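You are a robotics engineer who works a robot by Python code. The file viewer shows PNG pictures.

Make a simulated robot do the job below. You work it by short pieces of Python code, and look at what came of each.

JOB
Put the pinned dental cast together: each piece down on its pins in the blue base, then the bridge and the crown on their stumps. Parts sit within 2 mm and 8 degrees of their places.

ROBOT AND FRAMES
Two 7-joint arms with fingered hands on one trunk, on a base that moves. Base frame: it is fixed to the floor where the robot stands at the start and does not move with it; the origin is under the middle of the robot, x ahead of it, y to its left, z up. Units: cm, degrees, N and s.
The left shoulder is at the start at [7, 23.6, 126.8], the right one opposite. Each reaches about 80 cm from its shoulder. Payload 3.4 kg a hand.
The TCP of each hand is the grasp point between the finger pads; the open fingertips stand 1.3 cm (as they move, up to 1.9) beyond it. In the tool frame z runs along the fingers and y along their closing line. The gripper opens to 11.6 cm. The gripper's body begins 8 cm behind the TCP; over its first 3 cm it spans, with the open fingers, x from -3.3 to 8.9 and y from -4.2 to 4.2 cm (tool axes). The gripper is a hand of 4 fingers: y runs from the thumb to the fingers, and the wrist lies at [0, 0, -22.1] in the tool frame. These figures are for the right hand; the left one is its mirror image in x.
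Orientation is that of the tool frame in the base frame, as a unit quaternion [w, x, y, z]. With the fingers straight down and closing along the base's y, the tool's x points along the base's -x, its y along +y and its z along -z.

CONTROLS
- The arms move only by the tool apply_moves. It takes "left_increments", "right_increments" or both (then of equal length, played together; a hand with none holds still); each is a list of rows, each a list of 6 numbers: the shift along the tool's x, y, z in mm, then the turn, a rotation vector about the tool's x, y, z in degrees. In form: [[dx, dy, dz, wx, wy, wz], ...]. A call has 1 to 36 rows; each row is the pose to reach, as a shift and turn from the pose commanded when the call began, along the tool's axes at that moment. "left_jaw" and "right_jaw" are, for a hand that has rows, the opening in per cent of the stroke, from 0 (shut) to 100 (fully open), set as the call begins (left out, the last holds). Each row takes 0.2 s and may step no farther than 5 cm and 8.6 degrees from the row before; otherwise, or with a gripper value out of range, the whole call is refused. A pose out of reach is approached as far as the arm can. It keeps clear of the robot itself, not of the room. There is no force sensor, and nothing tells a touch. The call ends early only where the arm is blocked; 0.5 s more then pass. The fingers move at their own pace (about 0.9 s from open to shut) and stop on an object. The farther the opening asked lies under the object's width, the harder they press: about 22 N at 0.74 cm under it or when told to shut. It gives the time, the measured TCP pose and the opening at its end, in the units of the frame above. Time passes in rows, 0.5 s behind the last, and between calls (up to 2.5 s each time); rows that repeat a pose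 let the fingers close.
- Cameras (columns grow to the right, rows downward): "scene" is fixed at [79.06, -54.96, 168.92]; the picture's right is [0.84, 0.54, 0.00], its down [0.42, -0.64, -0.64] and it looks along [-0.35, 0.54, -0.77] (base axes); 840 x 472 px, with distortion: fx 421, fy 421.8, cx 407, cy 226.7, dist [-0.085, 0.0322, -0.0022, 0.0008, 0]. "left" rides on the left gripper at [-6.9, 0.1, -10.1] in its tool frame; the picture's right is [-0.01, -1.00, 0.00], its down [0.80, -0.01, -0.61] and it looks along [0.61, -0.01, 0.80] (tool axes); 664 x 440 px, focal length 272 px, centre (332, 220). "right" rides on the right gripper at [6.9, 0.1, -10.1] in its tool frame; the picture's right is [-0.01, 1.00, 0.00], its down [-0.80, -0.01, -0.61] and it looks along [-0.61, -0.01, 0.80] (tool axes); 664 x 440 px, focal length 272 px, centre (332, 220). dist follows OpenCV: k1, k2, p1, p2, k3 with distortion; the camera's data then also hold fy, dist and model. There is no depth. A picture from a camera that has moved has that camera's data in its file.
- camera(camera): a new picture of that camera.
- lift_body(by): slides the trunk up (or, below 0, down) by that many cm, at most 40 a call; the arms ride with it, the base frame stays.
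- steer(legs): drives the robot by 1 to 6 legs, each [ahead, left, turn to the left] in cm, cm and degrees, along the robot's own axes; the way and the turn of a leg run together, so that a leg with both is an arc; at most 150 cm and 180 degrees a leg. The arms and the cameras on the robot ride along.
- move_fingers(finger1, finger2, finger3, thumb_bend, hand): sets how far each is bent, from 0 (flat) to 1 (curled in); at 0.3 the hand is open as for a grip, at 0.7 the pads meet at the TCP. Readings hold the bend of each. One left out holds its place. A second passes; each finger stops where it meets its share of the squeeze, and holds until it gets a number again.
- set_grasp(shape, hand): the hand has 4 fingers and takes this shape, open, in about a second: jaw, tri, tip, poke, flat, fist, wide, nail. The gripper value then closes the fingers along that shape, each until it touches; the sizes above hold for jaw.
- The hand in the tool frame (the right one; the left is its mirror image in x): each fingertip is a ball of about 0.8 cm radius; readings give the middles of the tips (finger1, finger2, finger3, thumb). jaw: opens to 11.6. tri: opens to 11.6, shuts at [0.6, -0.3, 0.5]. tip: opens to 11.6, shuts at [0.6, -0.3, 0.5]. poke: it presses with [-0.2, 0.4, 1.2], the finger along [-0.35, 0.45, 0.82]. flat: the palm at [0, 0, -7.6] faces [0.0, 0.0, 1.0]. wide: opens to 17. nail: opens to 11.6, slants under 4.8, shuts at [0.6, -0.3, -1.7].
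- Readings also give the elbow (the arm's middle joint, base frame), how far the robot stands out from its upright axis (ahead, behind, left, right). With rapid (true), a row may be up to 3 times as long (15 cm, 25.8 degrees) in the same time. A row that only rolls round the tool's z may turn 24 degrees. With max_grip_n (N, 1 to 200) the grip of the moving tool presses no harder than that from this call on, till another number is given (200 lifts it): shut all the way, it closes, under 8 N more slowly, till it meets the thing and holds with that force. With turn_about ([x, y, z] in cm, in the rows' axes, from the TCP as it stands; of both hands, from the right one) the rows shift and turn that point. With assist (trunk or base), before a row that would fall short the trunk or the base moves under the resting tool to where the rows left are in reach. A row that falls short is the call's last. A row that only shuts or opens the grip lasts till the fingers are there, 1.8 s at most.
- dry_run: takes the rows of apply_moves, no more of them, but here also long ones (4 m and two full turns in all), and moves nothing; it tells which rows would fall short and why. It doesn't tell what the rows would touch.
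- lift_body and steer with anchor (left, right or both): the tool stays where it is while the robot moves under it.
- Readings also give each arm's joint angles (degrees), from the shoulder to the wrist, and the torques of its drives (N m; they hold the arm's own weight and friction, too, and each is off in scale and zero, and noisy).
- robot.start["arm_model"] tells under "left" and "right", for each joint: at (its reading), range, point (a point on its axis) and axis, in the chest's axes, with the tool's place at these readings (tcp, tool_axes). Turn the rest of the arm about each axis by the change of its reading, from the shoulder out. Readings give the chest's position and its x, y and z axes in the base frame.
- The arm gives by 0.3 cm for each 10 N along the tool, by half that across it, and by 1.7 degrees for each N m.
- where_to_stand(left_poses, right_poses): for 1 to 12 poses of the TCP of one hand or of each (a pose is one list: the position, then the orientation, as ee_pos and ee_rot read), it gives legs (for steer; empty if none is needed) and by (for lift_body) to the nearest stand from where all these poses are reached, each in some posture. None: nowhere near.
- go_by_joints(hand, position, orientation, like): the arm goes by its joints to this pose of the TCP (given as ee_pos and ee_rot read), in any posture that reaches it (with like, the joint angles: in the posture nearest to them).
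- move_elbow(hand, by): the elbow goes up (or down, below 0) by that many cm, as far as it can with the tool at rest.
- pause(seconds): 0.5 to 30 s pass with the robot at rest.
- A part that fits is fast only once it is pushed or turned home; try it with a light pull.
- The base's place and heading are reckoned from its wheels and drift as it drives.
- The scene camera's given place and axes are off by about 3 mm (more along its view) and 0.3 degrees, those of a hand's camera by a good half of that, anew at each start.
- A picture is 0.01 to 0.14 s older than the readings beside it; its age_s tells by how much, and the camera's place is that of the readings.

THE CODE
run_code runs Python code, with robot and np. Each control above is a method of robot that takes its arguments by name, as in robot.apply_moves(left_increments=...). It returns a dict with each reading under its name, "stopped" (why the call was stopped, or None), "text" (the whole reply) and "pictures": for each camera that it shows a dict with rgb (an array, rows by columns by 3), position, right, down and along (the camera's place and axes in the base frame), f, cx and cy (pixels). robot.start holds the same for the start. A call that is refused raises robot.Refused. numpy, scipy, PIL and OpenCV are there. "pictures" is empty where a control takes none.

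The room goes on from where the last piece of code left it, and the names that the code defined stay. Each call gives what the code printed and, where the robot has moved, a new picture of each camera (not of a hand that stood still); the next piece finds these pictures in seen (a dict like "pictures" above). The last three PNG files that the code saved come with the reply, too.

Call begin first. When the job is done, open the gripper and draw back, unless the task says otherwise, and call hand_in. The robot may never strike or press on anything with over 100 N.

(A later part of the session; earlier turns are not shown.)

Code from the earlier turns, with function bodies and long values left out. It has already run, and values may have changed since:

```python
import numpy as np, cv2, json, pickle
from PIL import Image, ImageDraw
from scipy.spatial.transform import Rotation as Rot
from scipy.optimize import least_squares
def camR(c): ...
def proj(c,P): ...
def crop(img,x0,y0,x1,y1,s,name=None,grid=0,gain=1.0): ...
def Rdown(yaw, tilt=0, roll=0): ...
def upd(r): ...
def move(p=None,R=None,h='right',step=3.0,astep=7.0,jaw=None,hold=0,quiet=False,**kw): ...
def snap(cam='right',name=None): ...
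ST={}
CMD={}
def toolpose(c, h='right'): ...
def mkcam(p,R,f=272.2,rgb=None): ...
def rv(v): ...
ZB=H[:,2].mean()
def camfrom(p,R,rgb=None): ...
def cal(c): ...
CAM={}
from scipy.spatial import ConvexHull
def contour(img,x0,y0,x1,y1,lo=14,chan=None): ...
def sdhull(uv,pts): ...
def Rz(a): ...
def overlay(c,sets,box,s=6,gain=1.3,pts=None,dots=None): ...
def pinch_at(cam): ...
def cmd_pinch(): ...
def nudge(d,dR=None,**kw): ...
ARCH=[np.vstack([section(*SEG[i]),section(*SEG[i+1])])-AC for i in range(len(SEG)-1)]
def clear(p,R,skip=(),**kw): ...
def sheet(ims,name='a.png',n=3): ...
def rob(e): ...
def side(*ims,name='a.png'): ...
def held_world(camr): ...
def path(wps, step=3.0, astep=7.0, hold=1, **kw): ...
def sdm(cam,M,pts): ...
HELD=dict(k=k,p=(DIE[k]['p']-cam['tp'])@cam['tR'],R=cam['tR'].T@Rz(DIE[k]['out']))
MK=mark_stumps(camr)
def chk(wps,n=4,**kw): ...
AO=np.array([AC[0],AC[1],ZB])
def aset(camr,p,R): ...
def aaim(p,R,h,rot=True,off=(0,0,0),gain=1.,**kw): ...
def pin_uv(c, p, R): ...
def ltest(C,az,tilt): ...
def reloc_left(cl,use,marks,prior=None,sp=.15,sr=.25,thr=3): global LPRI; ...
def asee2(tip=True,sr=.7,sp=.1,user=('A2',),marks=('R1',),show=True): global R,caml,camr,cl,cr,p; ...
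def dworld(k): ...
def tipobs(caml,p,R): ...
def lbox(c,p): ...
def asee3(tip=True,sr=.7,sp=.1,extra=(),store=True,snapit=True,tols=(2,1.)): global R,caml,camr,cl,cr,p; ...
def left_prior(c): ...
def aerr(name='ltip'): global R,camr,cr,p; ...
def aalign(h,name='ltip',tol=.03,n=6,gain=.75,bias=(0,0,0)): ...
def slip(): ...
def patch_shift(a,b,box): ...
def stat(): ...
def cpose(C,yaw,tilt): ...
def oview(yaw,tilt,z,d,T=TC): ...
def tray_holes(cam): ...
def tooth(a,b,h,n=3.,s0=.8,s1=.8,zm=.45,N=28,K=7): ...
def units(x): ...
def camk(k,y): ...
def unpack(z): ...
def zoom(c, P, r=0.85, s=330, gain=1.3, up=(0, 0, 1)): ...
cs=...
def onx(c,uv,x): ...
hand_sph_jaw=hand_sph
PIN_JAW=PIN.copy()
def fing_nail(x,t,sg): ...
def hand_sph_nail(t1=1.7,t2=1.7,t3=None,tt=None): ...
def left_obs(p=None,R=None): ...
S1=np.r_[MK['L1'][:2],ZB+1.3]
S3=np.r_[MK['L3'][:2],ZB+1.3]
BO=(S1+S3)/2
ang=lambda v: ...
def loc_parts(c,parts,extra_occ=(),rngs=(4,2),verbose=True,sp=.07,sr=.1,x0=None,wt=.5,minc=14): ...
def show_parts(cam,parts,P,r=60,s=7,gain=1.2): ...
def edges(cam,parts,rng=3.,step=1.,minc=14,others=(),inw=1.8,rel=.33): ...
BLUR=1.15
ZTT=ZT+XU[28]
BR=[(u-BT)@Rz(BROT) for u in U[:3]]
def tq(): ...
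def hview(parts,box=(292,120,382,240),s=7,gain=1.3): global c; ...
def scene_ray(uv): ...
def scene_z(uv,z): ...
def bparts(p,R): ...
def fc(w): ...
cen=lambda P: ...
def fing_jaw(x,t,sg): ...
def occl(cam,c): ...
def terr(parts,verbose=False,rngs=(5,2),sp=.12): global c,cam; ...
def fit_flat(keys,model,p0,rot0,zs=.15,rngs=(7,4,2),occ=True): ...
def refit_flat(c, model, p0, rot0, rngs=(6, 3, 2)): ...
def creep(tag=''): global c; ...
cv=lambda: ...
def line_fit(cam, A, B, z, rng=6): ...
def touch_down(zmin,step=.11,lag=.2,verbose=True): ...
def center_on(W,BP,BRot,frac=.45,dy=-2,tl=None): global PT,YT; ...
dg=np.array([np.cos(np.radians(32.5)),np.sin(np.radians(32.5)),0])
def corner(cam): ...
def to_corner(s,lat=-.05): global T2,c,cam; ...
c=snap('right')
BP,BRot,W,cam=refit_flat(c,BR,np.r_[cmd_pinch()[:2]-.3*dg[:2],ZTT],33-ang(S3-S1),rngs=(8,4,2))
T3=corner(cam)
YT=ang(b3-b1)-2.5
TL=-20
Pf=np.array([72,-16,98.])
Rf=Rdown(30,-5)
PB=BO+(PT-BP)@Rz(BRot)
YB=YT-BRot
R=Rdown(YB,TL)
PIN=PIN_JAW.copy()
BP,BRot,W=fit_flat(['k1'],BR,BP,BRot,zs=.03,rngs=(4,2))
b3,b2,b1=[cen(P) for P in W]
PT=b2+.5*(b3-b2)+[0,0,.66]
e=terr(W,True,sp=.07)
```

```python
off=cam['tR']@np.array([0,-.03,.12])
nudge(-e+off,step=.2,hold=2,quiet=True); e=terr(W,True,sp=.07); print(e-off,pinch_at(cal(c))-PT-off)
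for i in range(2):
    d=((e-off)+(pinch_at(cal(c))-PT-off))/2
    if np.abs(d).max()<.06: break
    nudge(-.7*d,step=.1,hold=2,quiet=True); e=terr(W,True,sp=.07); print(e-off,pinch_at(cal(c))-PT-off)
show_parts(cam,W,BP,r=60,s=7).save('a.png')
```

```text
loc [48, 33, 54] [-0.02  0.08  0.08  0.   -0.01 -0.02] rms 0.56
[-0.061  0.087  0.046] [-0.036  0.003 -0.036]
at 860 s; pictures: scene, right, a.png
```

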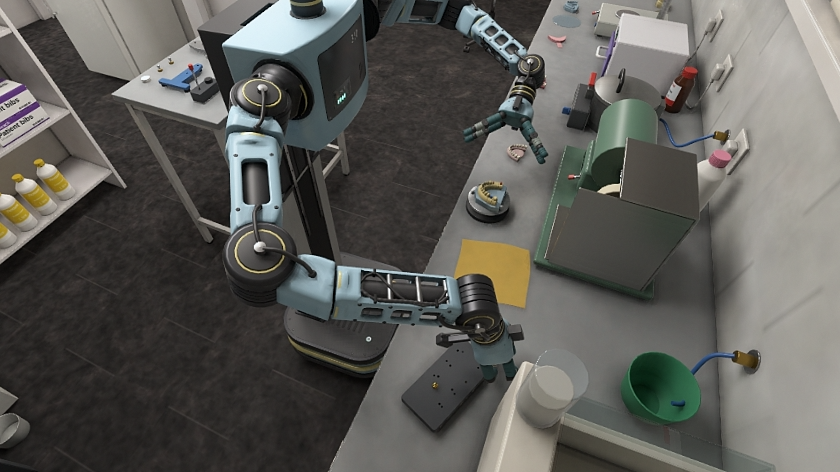

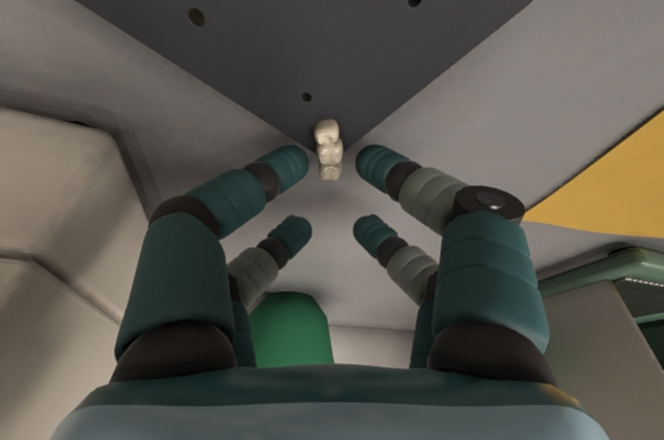

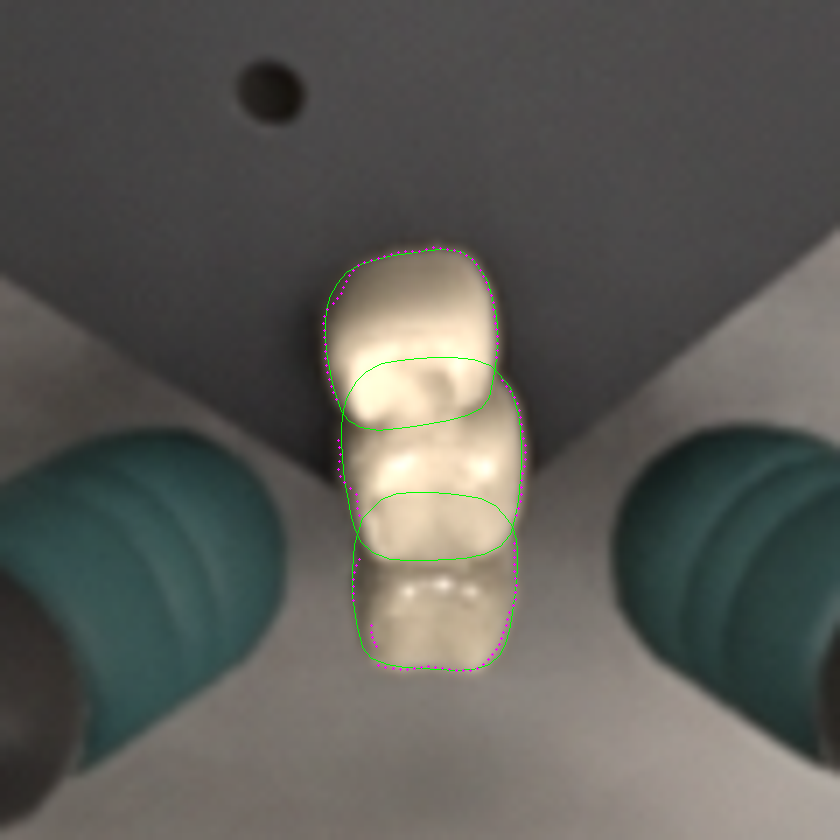

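```python
nudge(-.11*cam['tR'][:,1]+[0,0,-.02],step=.1,hold=2,quiet=True); e=terr(W,True,sp=.07); print((e-off)@Rz(YT))
BH0=[(P-cam['tp'])@cam['tR'] for P in W]; pB0=(BP-cam['tp'])@cam['tR']; RB0=cam['tR'].T@Rz(BRot)
ims=[np.array(hview(BH0,(297,100,367,195),6,1.3))]
move(jaw=0,hold=7,max_grip_n=7); ims.append(np.array(hview(BH0,(297,100,367,195),6,1.3))); ref=c['rgb'].copy()
nudge([0,0,.5],step=.12,hold=1,quiet=True); ims.append(np.array(hview(BH0,(297,100,367,195),6,1.3)))
Image.fromarray(np.hstack(ims)).save('a.png')
```

```text
loc [51, 35, 52] [ 0.02  0.05  0.13  0.   -0.   -0.01] rms 0.58
[-0.002 -0.042 -0.052]
t 861.2 w 1.92 [[1.84, 1.74, 0.39], [-1.99, 1.82, 0.51], [-1.91, -1.8, 0.48], [1.93, -1.7, 0.48]]
right t 863.9 at [ 76.86 -20.33  93.41] err [-0.09  0.01 -0.06] rot err [ 0.16 -0.01  0.05] w 0.53
t 863.9 w 0.53 [[1.92, 0.99, 0.43], [-1.92, 0.46, 0.48], [-1.91, -0.72, 0.38], [1.77, -1.29, 0.43]]
t 865.5 w 0.49 [[1.92, 0.99, 0.43], [-1.91, 0.5, 0.45], [-1.91, -0.72, 0.38], [1.79, -1.1, 0.47]]
at 865 s; pictures: scene, right, a.png
```

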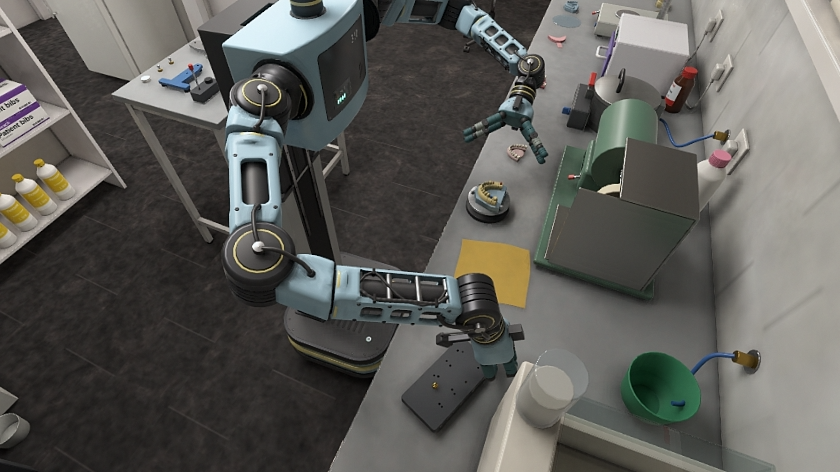

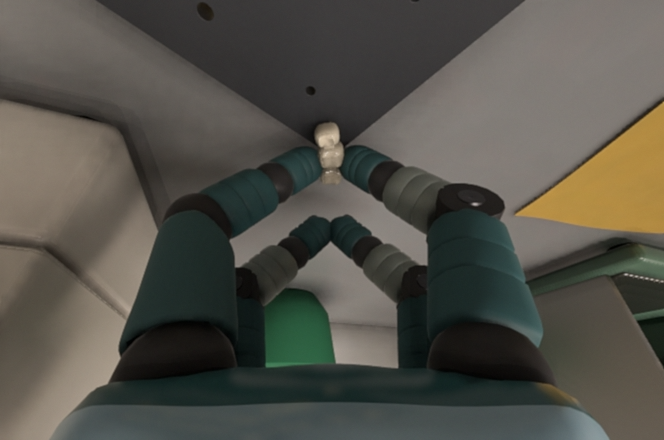

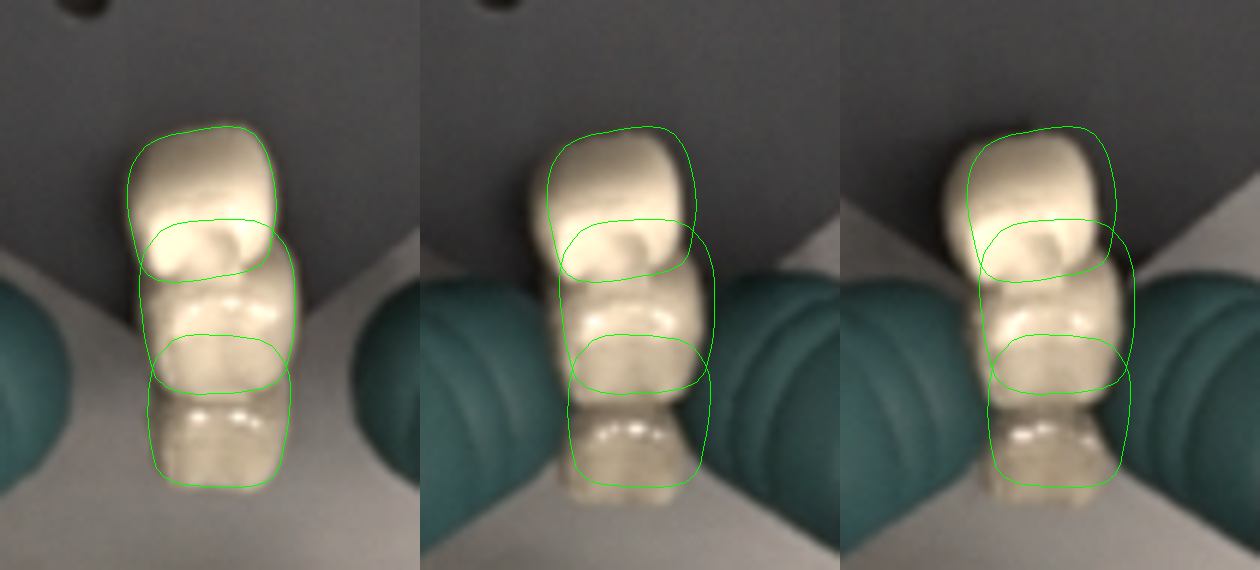

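```python
ref=c['rgb'].copy()
def creep(tag=''):
    global c
    c=snap('right'); s1=patch_shift(ref,c['rgb'],(320,126,338,170)); t=c['right_tips']; print(tag,'t',round(ST['time'],1),'shift',s1.round(2),'half',round((t[0,1]-t[3,1])/2,3),'z',t[[0,3],2],'pos',cmd_pinch().round(2)); return s1,(t[0,1]-t[3,1])/2
cv=lambda: np.array(crop(c['rgb'],305,110,355,195,6,gain=1.3))
P0=cmd_pinch(); wps=[(P0,CMD['right'][1]),(np.array([73.5,-15,93.1]),Rdown(28,TL)),(np.array([69,-5,92.5]),Rdown(25,TL)),(np.array([65.5,3,92.5]),Rdown(YB,TL)),(np.array([65,6,99.3]),Rdown(YB,TL)),(np.array([61,16,99.5]),Rdown(YB,TL)),(PB+[0,0,2.2],Rdown(YB,TL))]
chk(wps,t1=1.1,t2=.6)
```

```text
[ 74.9 -19.1  92.9] {'tray': 0.28, 'table': 1.77}
[ 74.2 -17.1  93. ] {'tray': 1.72, 'table': 1.86}
[ 73.5 -15.   93.1] {'table': 1.95}
[ 72.  -11.7  92.9] {'table': 1.75}
[70.5 -8.3 92.7] {'table': 1.55}
[69.  -5.  92.5] {'table': 1.35}
[67.8 -2.3 92.5] {'table': 1.35}
[66.7  0.3 92.5] {'table': 1.35}
[65.5  3.  92.5] {'table': 1.35}
[65.3  4.  94.8] {}
[65.2  5.  97. ] {}
[65.   6.  99.3] {}
[63.7  9.3 99.4] {}
[62.3 12.7 99.4] {'R2': 2.43}
[61.  16.  99.5] {'R2': 2.32}
[59.8 17.  99.4] {'L3': 2.11, 'R2': 2.17}
[58.6 18.1 99.4] {'L3': 1.31, 'L2': 1.91, 'L1': 2.13, 'arch': 2.23}
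[57.5 19.1 99.3] {'L3': 1.55, 'L2': 1.83, 'L1': 1.81, 'arch': 1.8}
at 865 s; pictures: none, as the robot has not moved
```

```python
ims=[cv()]
nudge([0,0,.8],step=.2,hold=0,quiet=True)
wps[1]=(np.array([73.5,-15,93.7]),Rdown(28,TL))
for wp in wps[1:4]:
    path([wp],step=.8,astep=3.5,hold=1); s1,hf=creep('leg'); ims.append(cv())
    if np.abs(s1).max()>2.5: break
Image.fromarray(np.hstack(ims)).save('a.png')
```

```text
t 869.3 err [-0.1   0.16  0.09] w 0.37 [69.4, 60.8, -84.8, 94.2, 71.3, -59.2, -67.4]
leg t 869.3 shift [-3.02 -0.95] half 1.065 z [0.43 0.51] pos [ 73.5 -15.   93.7]
at 869 s; pictures: scene, right, a.png
```

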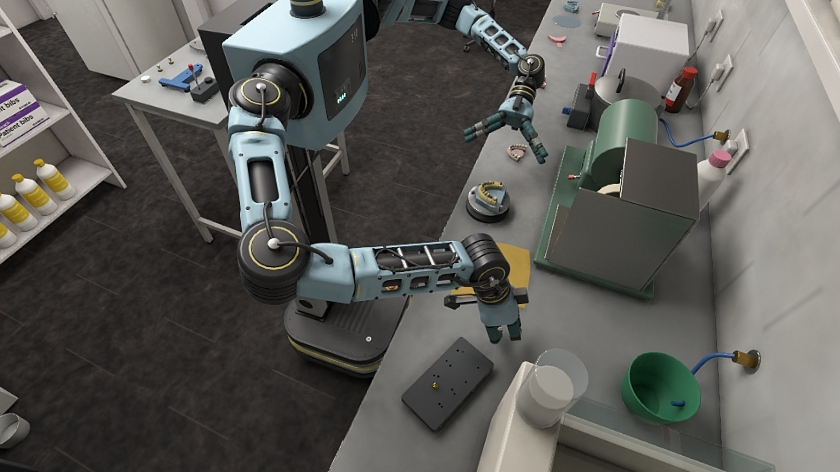

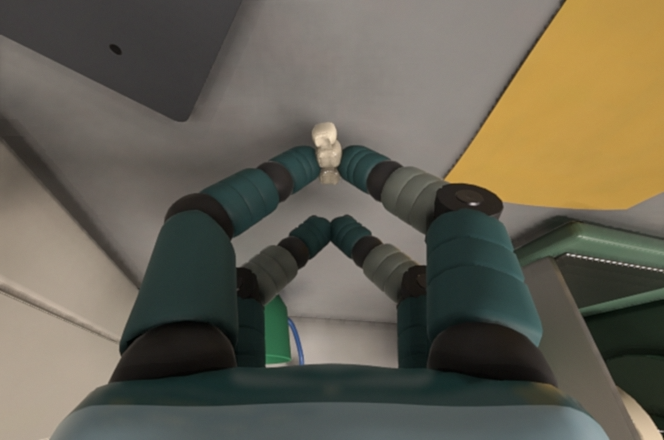

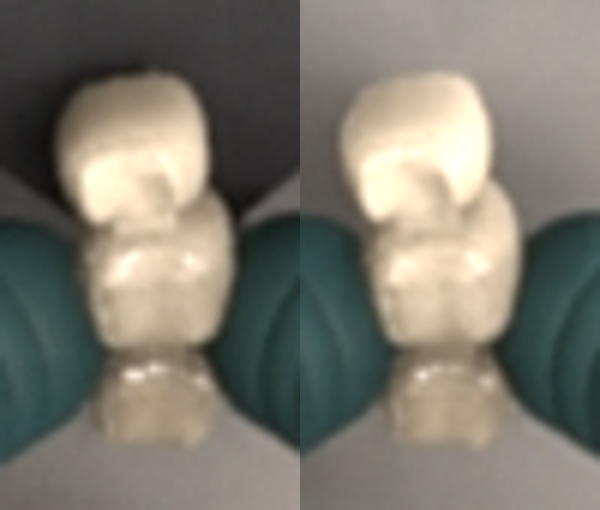

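```python
ref=c['rgb'].copy(); ims=[cv()]
for wp in [(np.array([71.3,-10,92.3]),Rdown(26,TL)),(np.array([69,-5,92.]),Rdown(24,TL)),(np.array([67,-1,92.]),Rdown(YB-2,TL)),(np.array([65.5,3,92.]),Rdown(YB-3,TL))]:
    path([wp],step=.8,astep=3.5,hold=1); s1,hf=creep('leg'); ims.append(cv())
    if np.abs(s1).max()>2.5: break
Image.fromarray(np.hstack(ims)).save('a.png')
```

```text
t 871.4 err [-0.09  0.18 -0.05] w 0.35 [67.6, 55.6, -85.7, 97.7, 63.8, -60.6, -54.9]
leg t 871.4 shift [ 2.06 -0.72] half 1.065 z [0.43 0.43] pos [ 71.3 -10.   92.3]
t 873.7 err [-0.17  0.16  0.04] w 0.42 [68.8, 49.5, -87.9, 100.7, 58.8, -64.5, -43.2]
leg t 873.7 shift [ 2.27 -0.31] half 1.07 z [0.43 0.45] pos [69. -5. 92.]
t 875.4 err [-0.07  0.1   0.08] w 0.38 [68.1, 43.3, -87.9, 101.7, 54.4, -69.2, -32.4]
leg t 875.4 shift [ 1.58 -0.11] half 1.055 z [0.48 0.49] pos [67. -1. 92.]
t 877.1 err [-0.13  0.07 -0.12] w 0.37 [67.7, 36.4, -87.9, 100.2, 52.2, -72.6, -26.8]
leg t 877.1 shift [0.76 0.1 ] half 1.095 z [0.48 0.53] pos [65.5  3.  92. ]
at 877 s; pictures: scene, right, a.png
```

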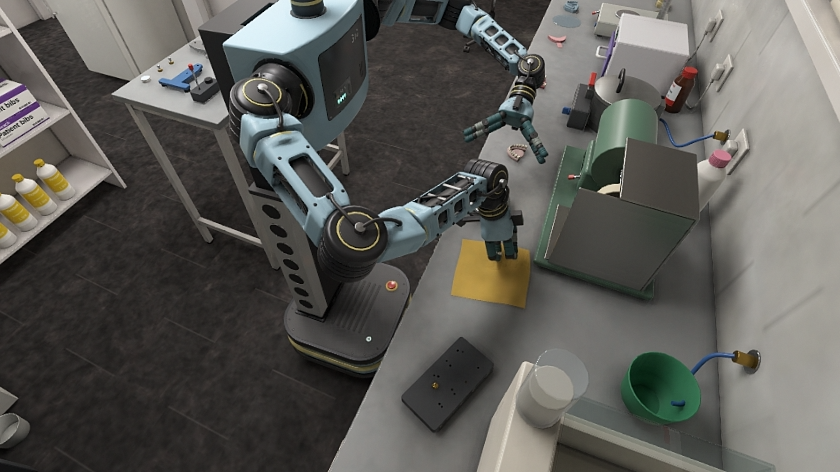

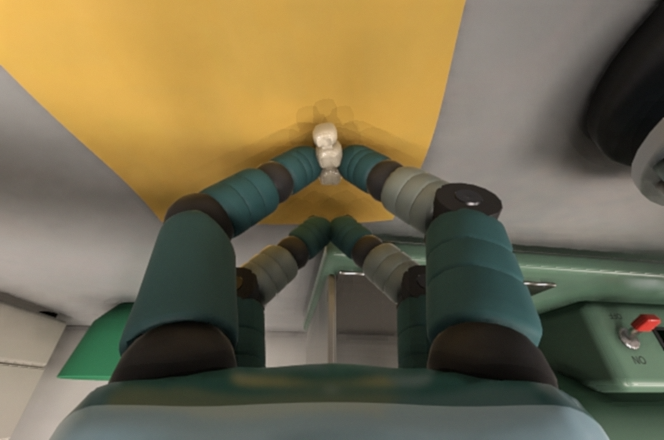

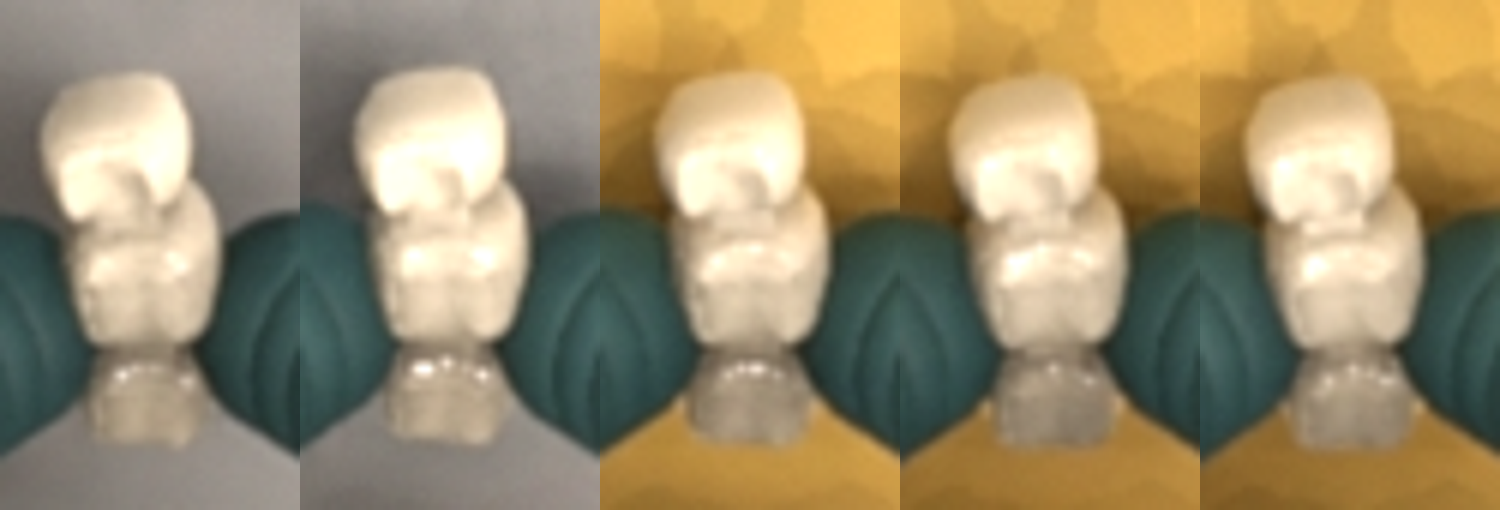

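```python
ims=[]
for wp in [(np.array([65,6,99.3]),Rdown(YB-3,TL)),(np.array([61,16,99.5]),Rdown(YB-3,TL)),(PB+[0,0,2.0],Rdown(YB-3,TL))]:
    path([wp],step=.8,astep=3.5,hold=2); s1,hf=creep('leg'); ims.append(cv())
    if abs(s1[1])>2.5 or hf<.95: break
cr=c; cl=snap('left')
side(crop(cr['rgb'],292,60,372,200,6,grid=10),crop(cl['rgb'],305,20,395,125,8,grid=5,gain=1.2),name='a.png')
```

```text
t 879.6 err [-0.09  0.14  0.01] w 0.37 [74.6, 32.3, -84.1, 101.8, 58.8, -81.5, -25.5]
leg t 879.6 shift [0.64 0.49] half 1.095 z [0.48 0.53] pos [65.   6.  99.3]
t 884.4 err [-0.13  0.16 -0.05] w 0.38 [74.8, 13.0, -84.6, 91.0, 56.2, -85.8, -18.2]
leg t 884.4 shift [0.08 0.83] half 1.095 z [0.48 0.53] pos [61.  16.  99.5]
t 886.7 err [-0.05  0.03 -0.09] w 0.4 [74.7, 6.7, -86.4, 90.0, 55.2, -87.3, -12.8]
leg t 886.7 shift [1.28 0.3 ] half 1.08 z [0.48 0.39] pos [57.47 19.14 99.11]
at 887 s; pictures: scene, right, a.png
```

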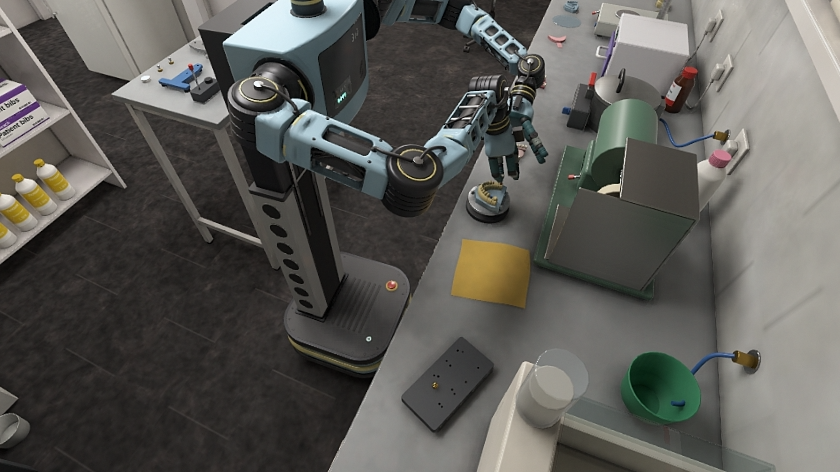

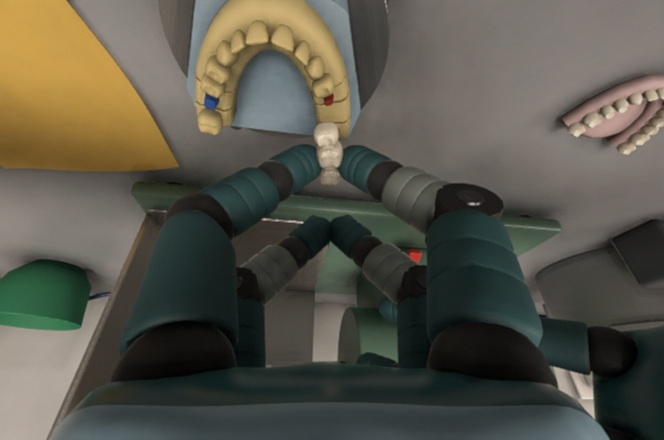

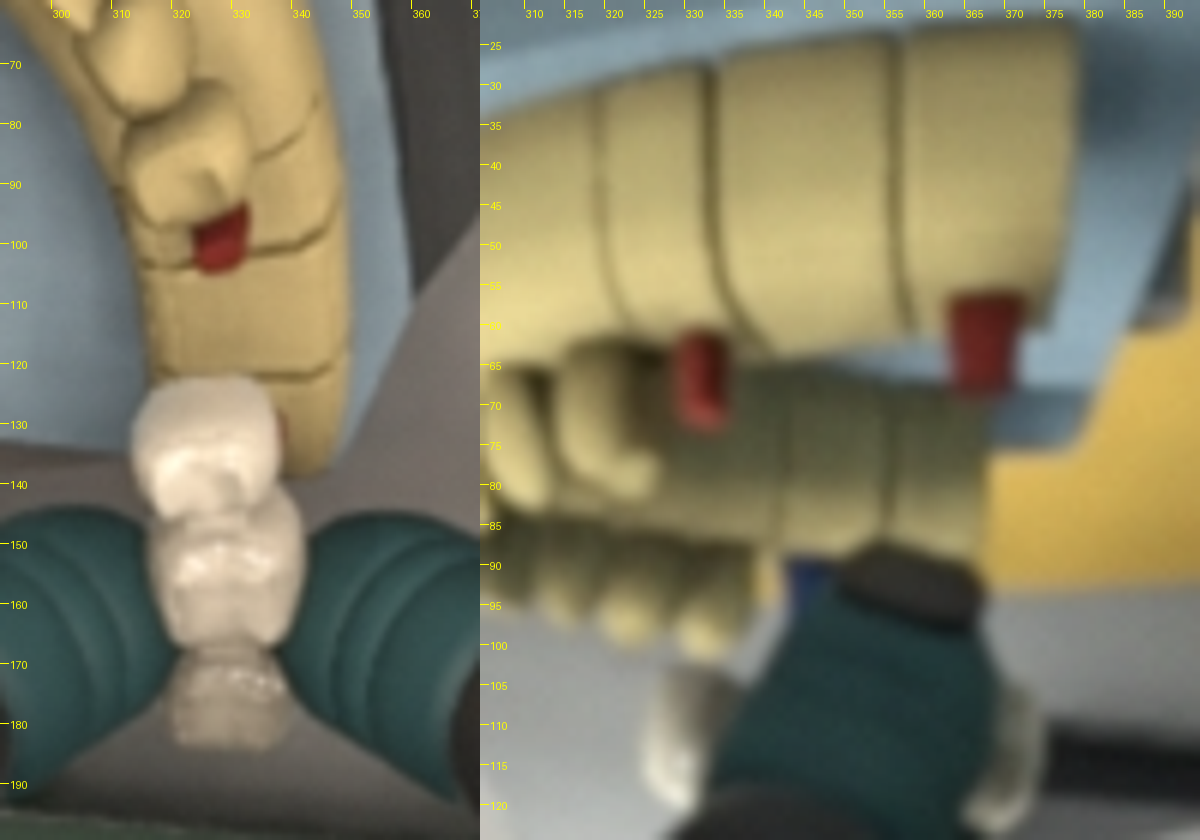

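```python
def stump(a0,b0,a1,b1,h,n=3.5,N=28):
    t=np.linspace(0,2*np.pi,N,endpoint=False)+np.pi/N; c_,s_=np.cos(t),np.sin(t); r=(np.abs(c_)**n+np.abs(s_)**n)**(-1/n)
    return np.vstack([np.c_[a0*r*c_,b0*r*s_,np.zeros(N)],np.c_[a1*r*c_,b1*r*s_,np.full(N,h)]])
SK=['L1','L3','R1']
def stumps(x): return [stump(x[5*i+3],x[5*i+4],x[5*i+3]*x[15],x[5*i+4]*x[15],x[16],x[17])@Rz(x[5*i+2]).T+[x[5*i],x[5*i+1],ZB+x[18]] for i in range(3)]
def colmask(img,col):
    f=img.astype(float); s=f.sum(2)+20
    return (f[...,0]-f[...,1])/s-.02 if col=='red' else (f[...,2]-(f[...,0]+f[...,1])/2)/s
def cedges(cam,P,col,rng=3,others=()):
    m=colmask(cam['rgb'],col); c2=dict(cam); c2['rgb']=np.repeat((np.clip(m,0,None)*500)[...,None]**2/400,3,2)
    return edges(c2,[P],rng,1.,others=others,minc=25)
caml=reloc_left(cl,[],['L1','L3'],sp=.03,sr=.05)
xs=np.r_[MK['L1'][:2],123.4,.22,.16, MK['L3'][:2],105.4,.29,.28, MK['R1'][:2],-94.8,.27,.29, .82,.45,3.5,1.3]
SC={'s0':(cs['s0'],[1,2]),'s1':(cs['s1'],[2]),'s2':(cs['s2'],[0,1,2]),'s3':(cs['s3'],[0,1,2]),'l':(caml,[0,1])}
def mv(c_,y): return mkcam(c_['position']+y[:3],rv(y[3:])@camR(c_),c_['f'],c_['rgb'])|{'cx':c_['cx'],'cy':c_['cy']}
z=np.r_[xs,np.zeros(6*len(SC))]
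for rng in(5,3,2):
    St=stumps(z); cc_={k:mv(v[0],z[19+6*j:25+6*j]) for j,(k,v) in enumerate(SC.items())}
    E={(k,i):edges(cc_[k],[St[i]],rng,1.) for k,v in SC.items() for i in v[1]}
    def f(z):
        St=stumps(z); r=[]
        for j,(k,v) in enumerate(SC.items()):
            c_=mv(v[0],z[19+6*j:25+6*j]); r+=[.5*rob(sdhull(proj(c_,St[i]),E[k,i])[0]/.35) for i in v[1] if len(E[k,i])]
        y=z[19:].reshape(-1,6); return np.concatenate(r+[(y[:,:3]/.06).ravel(),(y[:,3:]/.1).ravel(),(z[[2,7,12]]-xs[[2,7,12]])/3,[(z[18]-1.3)/.04,(z[17]-3.5)/.5]])
    s=least_squares(f,z,x_scale='jac',max_nfev=15); z=s.x
print(z[:15].reshape(3,5).round(3),z[15:19].round(3),s.cost,len(s.fun)); print(z[19:].reshape(-1,6).round(2))
XS=z[:19].copy(); STM=stumps(XS); ims=[]
for j,(k,v) in enumerate(SC.items()):
    c_=mv(v[0],z[19+6*j:25+6*j])
    for i in v[1]:
        c_['E']=E[k,i]; ims.append(np.array(show_parts(c_,[STM[i]],STM[i].mean(0),r=17,s=7,gain=1.1)))
sheet(ims,'a.png',6)
```

```text
left [] [ 0.01 -0.    0.01 -0.   -0.01  0.01] [ 1.1 -1.1 -0.7  1.5]
[[ 56.216  18.556 121.869   0.22    0.136]
 [ 57.953  19.375 104.527   0.279   0.264]
 [ 57.89   13.765 -95.127   0.276   0.281]] [0.788 0.478 3.33  1.326] 34.298707206733425 473
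[[ 0.02 -0.   -0.05  0.02 -0.   -0.04]
 [ 0.   -0.07  0.   -0.03 -0.   -0.  ]
 [-0.01  0.02 -0.02  0.02  0.    0.01]
 [-0.01  0.03  0.    0.01  0.01  0.03]
 [-0.01  0.02  0.01  0.   -0.01 -0.01]]
at 887 s; pictures: a.png
```

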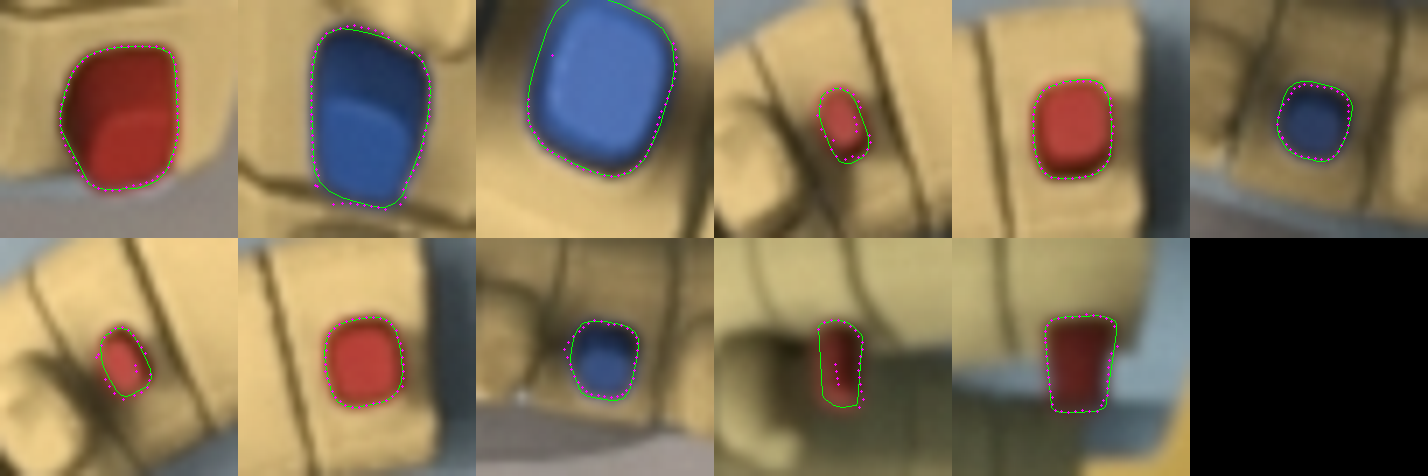

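```python
S1n=np.r_[XS[0:2],ZB+XS[18]]; S3n=np.r_[XS[5:7],ZB+XS[18]]; BO=(S1n+S3n)/2; RBT=Rz(ang(S3n-S1n)-ang(S3-S1))
j=list(SC).index('l'); caml=mv(caml,z[19+6*j:25+6*j]); LPRI=(caml['position'].copy(),camR(caml))
CAST=[P+AO for P in ARCH]+[dworld(k) for k in('L1','L2','L3','R1','R2')]
FB={'b1':cen(BR[2]),'b3':cen(BR[0])}
def loc_cast(c,held=(),stm=(0,2),verbose=True,x0=None):
    p0,R0=toolpose(c); mk=lambda x: camfrom(p0+x[:3],rv(x[3:])@R0,c['rgb']); x=np.zeros(6); ct=contour(c['rgb'],150,2,520,260)
    for tol,rng in((4,4),(2,2.5),(1.2,2)):
        cam=mk(x); oc=occl(cam,c)+[P@cam['tR'].T+cam['tp'] for P in held]
        sd,nn=sdm(cam,CAST,ct); ok=(np.abs(sd)<tol)&((nn*ct[:,2:]).sum(1)>.92)
        for P in oc: eq=ConvexHull(proj(cam,P)).equations; ok&=(ct[:,:2]@eq[:,:2].T+eq[:,2]).max(1)>3
        E={i:edges(cam,[STM[i]],rng,1.,others=oc+TEETH) for i in stm}
        f=lambda x: np.concatenate([.25*rob(sdm(mk(x),CAST,ct[ok])[0]/.4)]+[.7*rob(sdhull(proj(mk(x),STM[i]),e)[0]/.35) for i,e in E.items() if len(e)]+[x[:3]/.08,x[3:]/.1])
        s=least_squares(f,x,x_scale=.1,max_nfev=12); x=s.x
    if verbose: print('cast',ok.sum(),{i:len(e) for i,e in E.items()},x.round(2))
    cam=mk(x); cam['E']=np.vstack([ct[ok]]+[e for e in E.values()]); return cam
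TEETH=[tooth(.45,.33,.8)@Rz(130).T+[55.66,18.13,ZB+1.3],tooth(.48,.37,.8)@Rz(-105).T+[56.92,13.95,ZB+1.3],tooth(.52,.48,.78)@Rz(-87).T+[58.94,13.76,ZB+1.3]]
camr=loc_cast(cr,BH0)
overlay(camr,STM+TEETH,(185,0,375,150),7,gain=1.1,pts=camr['E']).save('b.png')
def brep(p,R,model=FB):
    a=ang(S3n-S1n); print('rot(roll,pitch,yaw)',(Rot.from_matrix(R@RBT.T).as_rotvec(degrees=True)@Rz(a)).round(1),'b1(along,lat,up)',((p+R@FB['b1']-S1n)@Rz(a)).round(3),'b3',((p+R@FB['b3']-S3n)@Rz(a)).round(3))
def pfit(model,cams,occ,p0,R0,sp=.3,sr=6,rngs=(5,3,2),wts=None,minc=14):
    x=np.zeros(6); c0=np.vstack(model).mean(0); pose=lambda x:(p0+x[:3]+R0@c0-rv(x[3:])@R0@c0,rv(x[3:])@R0)
    def parts(x): p,R=pose(x); return [P@R.T+p for P in model]
    for rng in rngs:
        W=parts(x); E=[[edges(c_,[P],rng,1.,others=W[:i]+W[i+1:]+oc,minc=minc) for i,P in enumerate(W)] for c_,oc in zip(cams,occ)]
        f=lambda x: np.concatenate([.5*rob(sdhull(proj(c_,P),e)[0]/.35) for c_,Ec in zip(cams,E) for P,e in zip(parts(x),Ec) if len(e)]+[x[:3]/sp,x[3:]/sr])
        s=least_squares(f,x,x_scale=[.1]*3+[3]*3,max_nfev=20); x=s.x
    print('n',[[len(e) for e in Ec] for Ec in E],'dx',x.round(2),'sd',np.sqrt(np.diag(np.linalg.inv(s.jac.T@s.jac))).round(2),'rms',np.sqrt(np.mean(s.fun**2)).round(2))
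    return pose(x)+([np.vstack(Ec) for Ec in E],)
p0=camr['tp']+camr['tR']@pB0; R0=camr['tR']@RB0; p0=p0+camr['tR']@[0,-.13,0]; R0=Rz(4)@R0
oc=occl(camr,cr); p,R,EE=pfit(BR,[camr,caml],[oc,oc],p0,R0); brep(p,R)
def bshow(p,R,EE,model=None,tg=()):
    W=[P@R.T+p for P in (model or BR)]; ur=proj(camr,p+[0,0,.3])[0].astype(int); ul=proj(caml,p+[0,0,.3])[0].astype(int)
    side(overlay(camr,W+list(tg),(ur[0]-28,ur[1]-62,ur[0]+28,ur[1]+38),8,gain=1.1,pts=EE[0]),overlay(caml,W+list(tg),(ul[0]-42,ul[1]-58,ul[0]+42,ul[1]+22),10,gain=1.2,pts=EE[1]),name='a.png')
bshow(p,R,EE,tg=STM[:2])
```

```text
cast 409 {0: 24, 2: 25} [-0.03 -0.04  0.1   0.03 -0.03 -0.04]
n [[26, 6, 54], [16, 0, 24]] dx [ 0.04 -0.01  0.09 -0.76 -5.39 -3.68] sd [0.01 0.01 0.01 1.79 0.78 0.48] rms 0.52
rot(roll,pitch,yaw) [-3.4 -4.4 -3.1] b1(along,lat,up) [ 0.002 -0.092  2.177] b3 [-0.013 -0.191  2.326]
at 887 s; pictures: b.png, a.png
```

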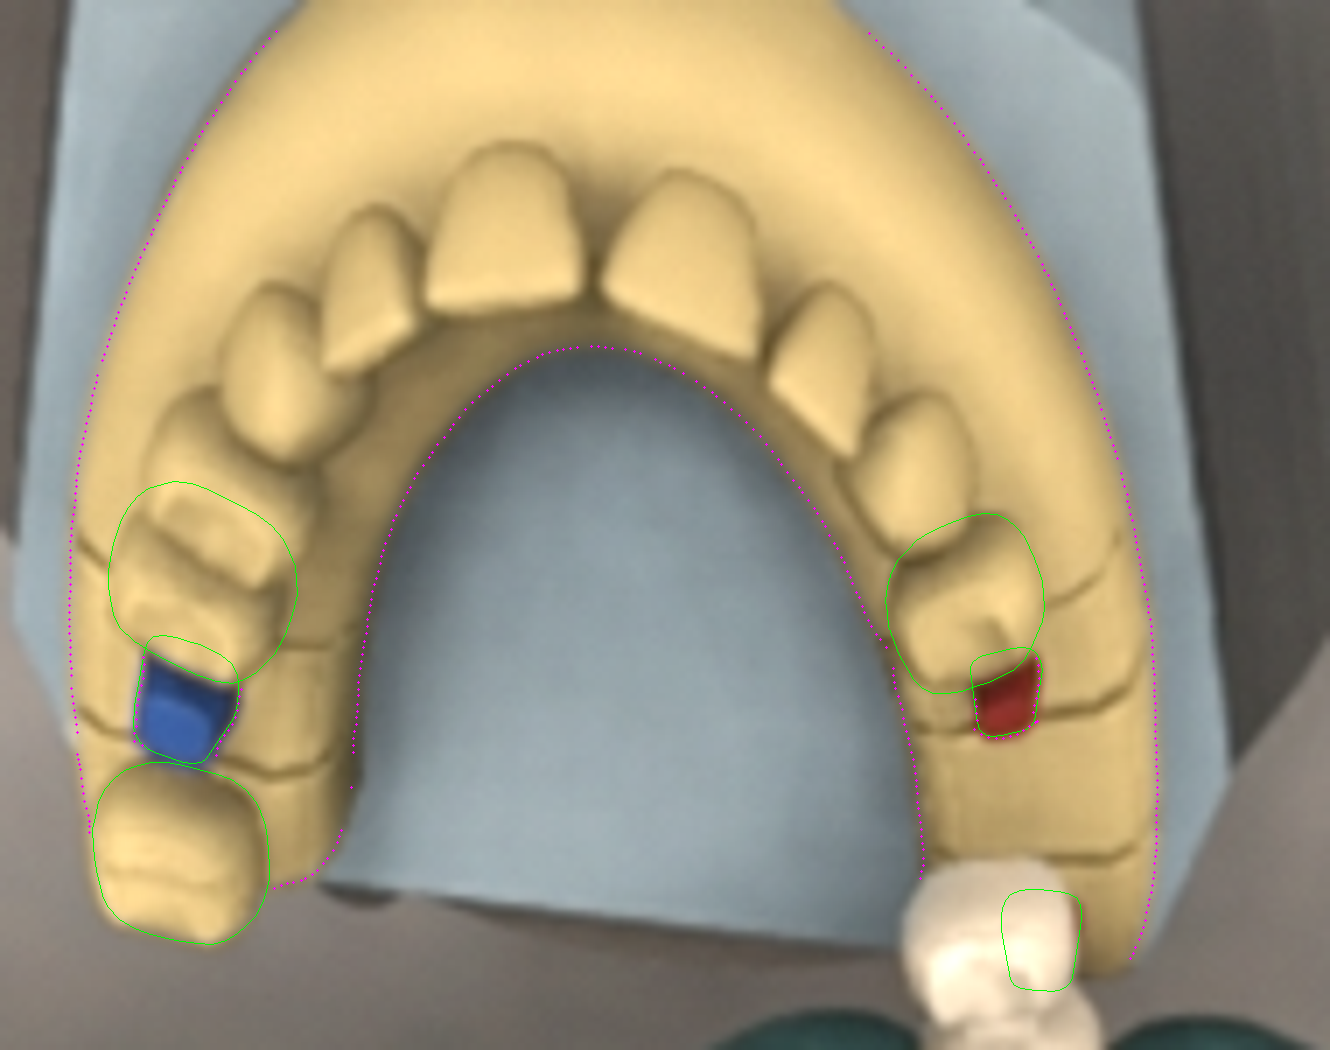

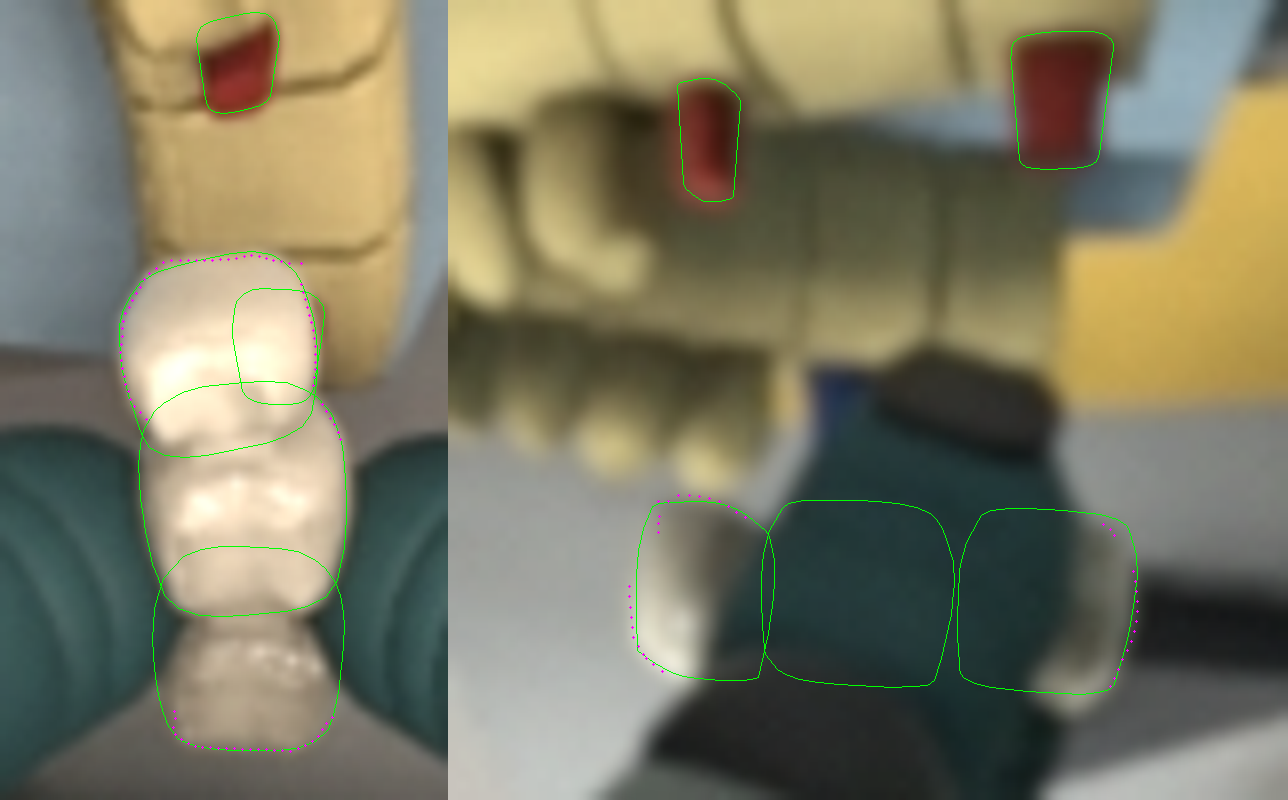

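```python
_edges=edges
def edges(cam,parts,rng=3.,step=1.,minc=14,others=(),**kw):
    global BLUR
    BLUR=1.15 if 'tp' in cam or cam.get('right_cam') else 1.55
    return _edges(cam,parts,rng,step,minc,others,**kw)
def bset(p,R): HELD.update(k='bridge',p=(p-camr['tp'])@camr['tR'],R=camr['tR'].T@R)
def baim(p,R,h,rot=1.,off=(0,0,0),Rt=None,**kw):
    Rt=RBT if Rt is None else Rt; dR=rv(rot*Rot.from_matrix(Rt@R.T).as_rotvec(degrees=True)); pc=pinch_at(camr)
    d=BO+[0,0,h]+Rz(ang(S3n-S1n))@np.array(off)+dR@(pc-p)-pc; print('shift',d.round(3)); nudge(d,dR,quiet=True,**kw)
def bsee(stm=(0,2),sp=.12,sr=3,store=True,snapit=True):
    global cr,cl,camr,caml,p,R,EE,oc
    if snapit: cr=snap('right'); cl=snap('left')
    camr=loc_cast(cr,[P@HELD['R'].T+HELD['p'] for P in BR],stm); caml=mkcam(*LPRI,272.2,cl['rgb']); p,R=held_world(camr); print('rigid',end=' '); brep(p,R)
    oc=[(P-P.mean(0))*.96+P.mean(0) for P in occl(camr,cr)]; p,R,EE=pfit(BR,[camr,caml],[oc,oc+TEETH[:1]],p,R,sp,sr,rngs=(3.5,2)); brep(p,R)
    if store: bset(p,R)
    bshow(p,R,EE,tg=STM[:2])
bset(p,R); baim(p,R,1.15,off=(.03,0,0),step=.3,hold=2); bsee()
```

```text
shift [-0.007  0.154 -1.129]
cast 458 {0: 14, 2: 28} [-0.01  0.03  0.02  0.09 -0.04 -0.13]
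rigid rot(roll,pitch,yaw) [-0.1 -0.3  0.1] b1(along,lat,up) [ 0.007 -0.031  1.188] b3 [-0.    -0.029  1.2  ]
n [[26, 8, 54], [19, 0, 24]] dx [-0.02 -0.03 -0.01  1.02 -0.27 -0.63] sd [0.01 0.01 0.01 1.58 0.76 0.49] rms 0.65
rot(roll,pitch,yaw) [ 0.8 -1.  -0.6] b1(along,lat,up) [-0.019 -0.036  1.164] b3 [-0.026 -0.054  1.198]
at 888 s; pictures: scene, right, a.png
```

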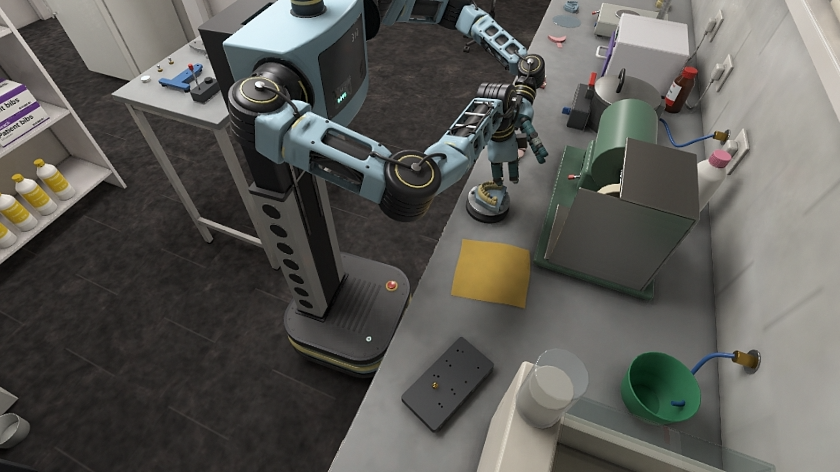

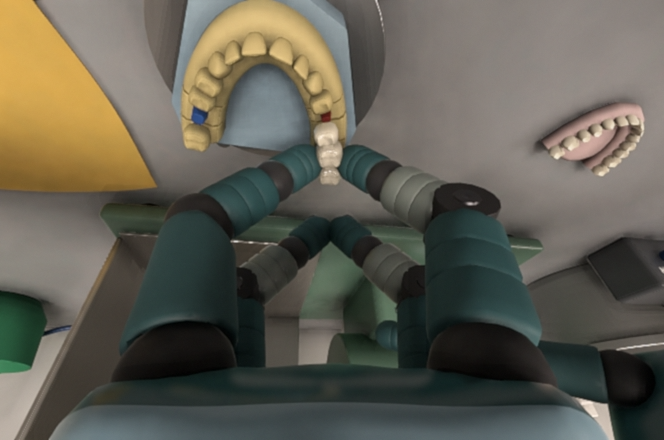

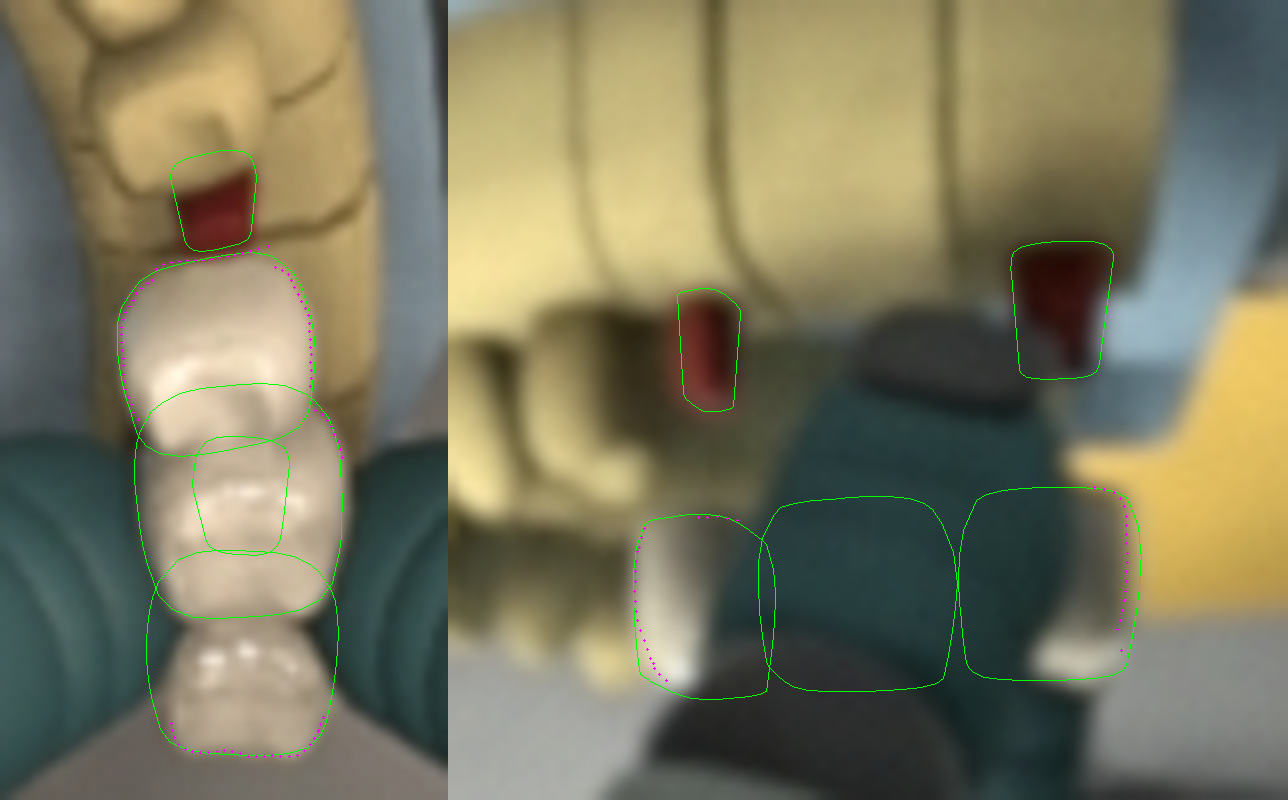

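```python
ref=cr['rgb'].copy()
def berr():
    global cr,camr,p,R,c
    cr=c=snap('right'); camr=loc_cast(cr,[P@HELD['R'].T+HELD['p'] for P in BR],(2,),verbose=False); p,R=held_world(camr); a=ang(S3n-S1n)
    sl=np.r_[patch_shift(ref,cr['rgb'],(318,128,335,148)),patch_shift(ref,cr['rgb'],(321,160,339,180))]
    e1=(p+R@FB['b1']-S1n)@Rz(a); e3=(p+R@FB['b3']-S3n)@Rz(a); print('b1',e1.round(3),'b3',e3.round(3),'slip',sl.round(1)); return (e1+e3)/2,sl
RA_=Rz(ang(S3n-S1n))
baim(p,R,.92,off=(.03,0,0),rot=.7,step=.15,hold=2); e,sl=berr()
nudge(RA_@(-.7*(e-[.02,0,0])*[1,1,0])+[0,0,.66-e[2]],step=.13,hold=2,quiet=True); e,sl=berr()
bsee(stm=(2,),sp=.06,sr=1.5)
```

```text
shift [ 0.029  0.071 -0.268]
b1 [0.068 0.059 0.842] b3 [0.061 0.041 0.855] slip [ 0.1  0.1  0.1 -0. ]
b1 [0.075 0.104 0.686] b3 [0.068 0.086 0.698] slip [ 0.2  0.1  0.  -0. ]
cast 470 {2: 27} [ 0.06 -0.03  0.06  0.11 -0.03 -0.13]
rigid rot(roll,pitch,yaw) [ 0.6 -0.4 -0.5] b1(along,lat,up) [0.075 0.104 0.686] b3 [0.067 0.086 0.699]
n [[27, 8, 53], [20, 0, 14]] dx [-0.01  0.01  0.02 -0.55  0.19  0.82] sd [0.01 0.01 0.01 1.17 0.67 0.52] rms 0.66
rot(roll,pitch,yaw) [0.2 0.  0.3] b1(along,lat,up) [0.07  0.097 0.708] b3 [0.063 0.106 0.707]
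at 891 s; pictures: scene, right, a.png
```

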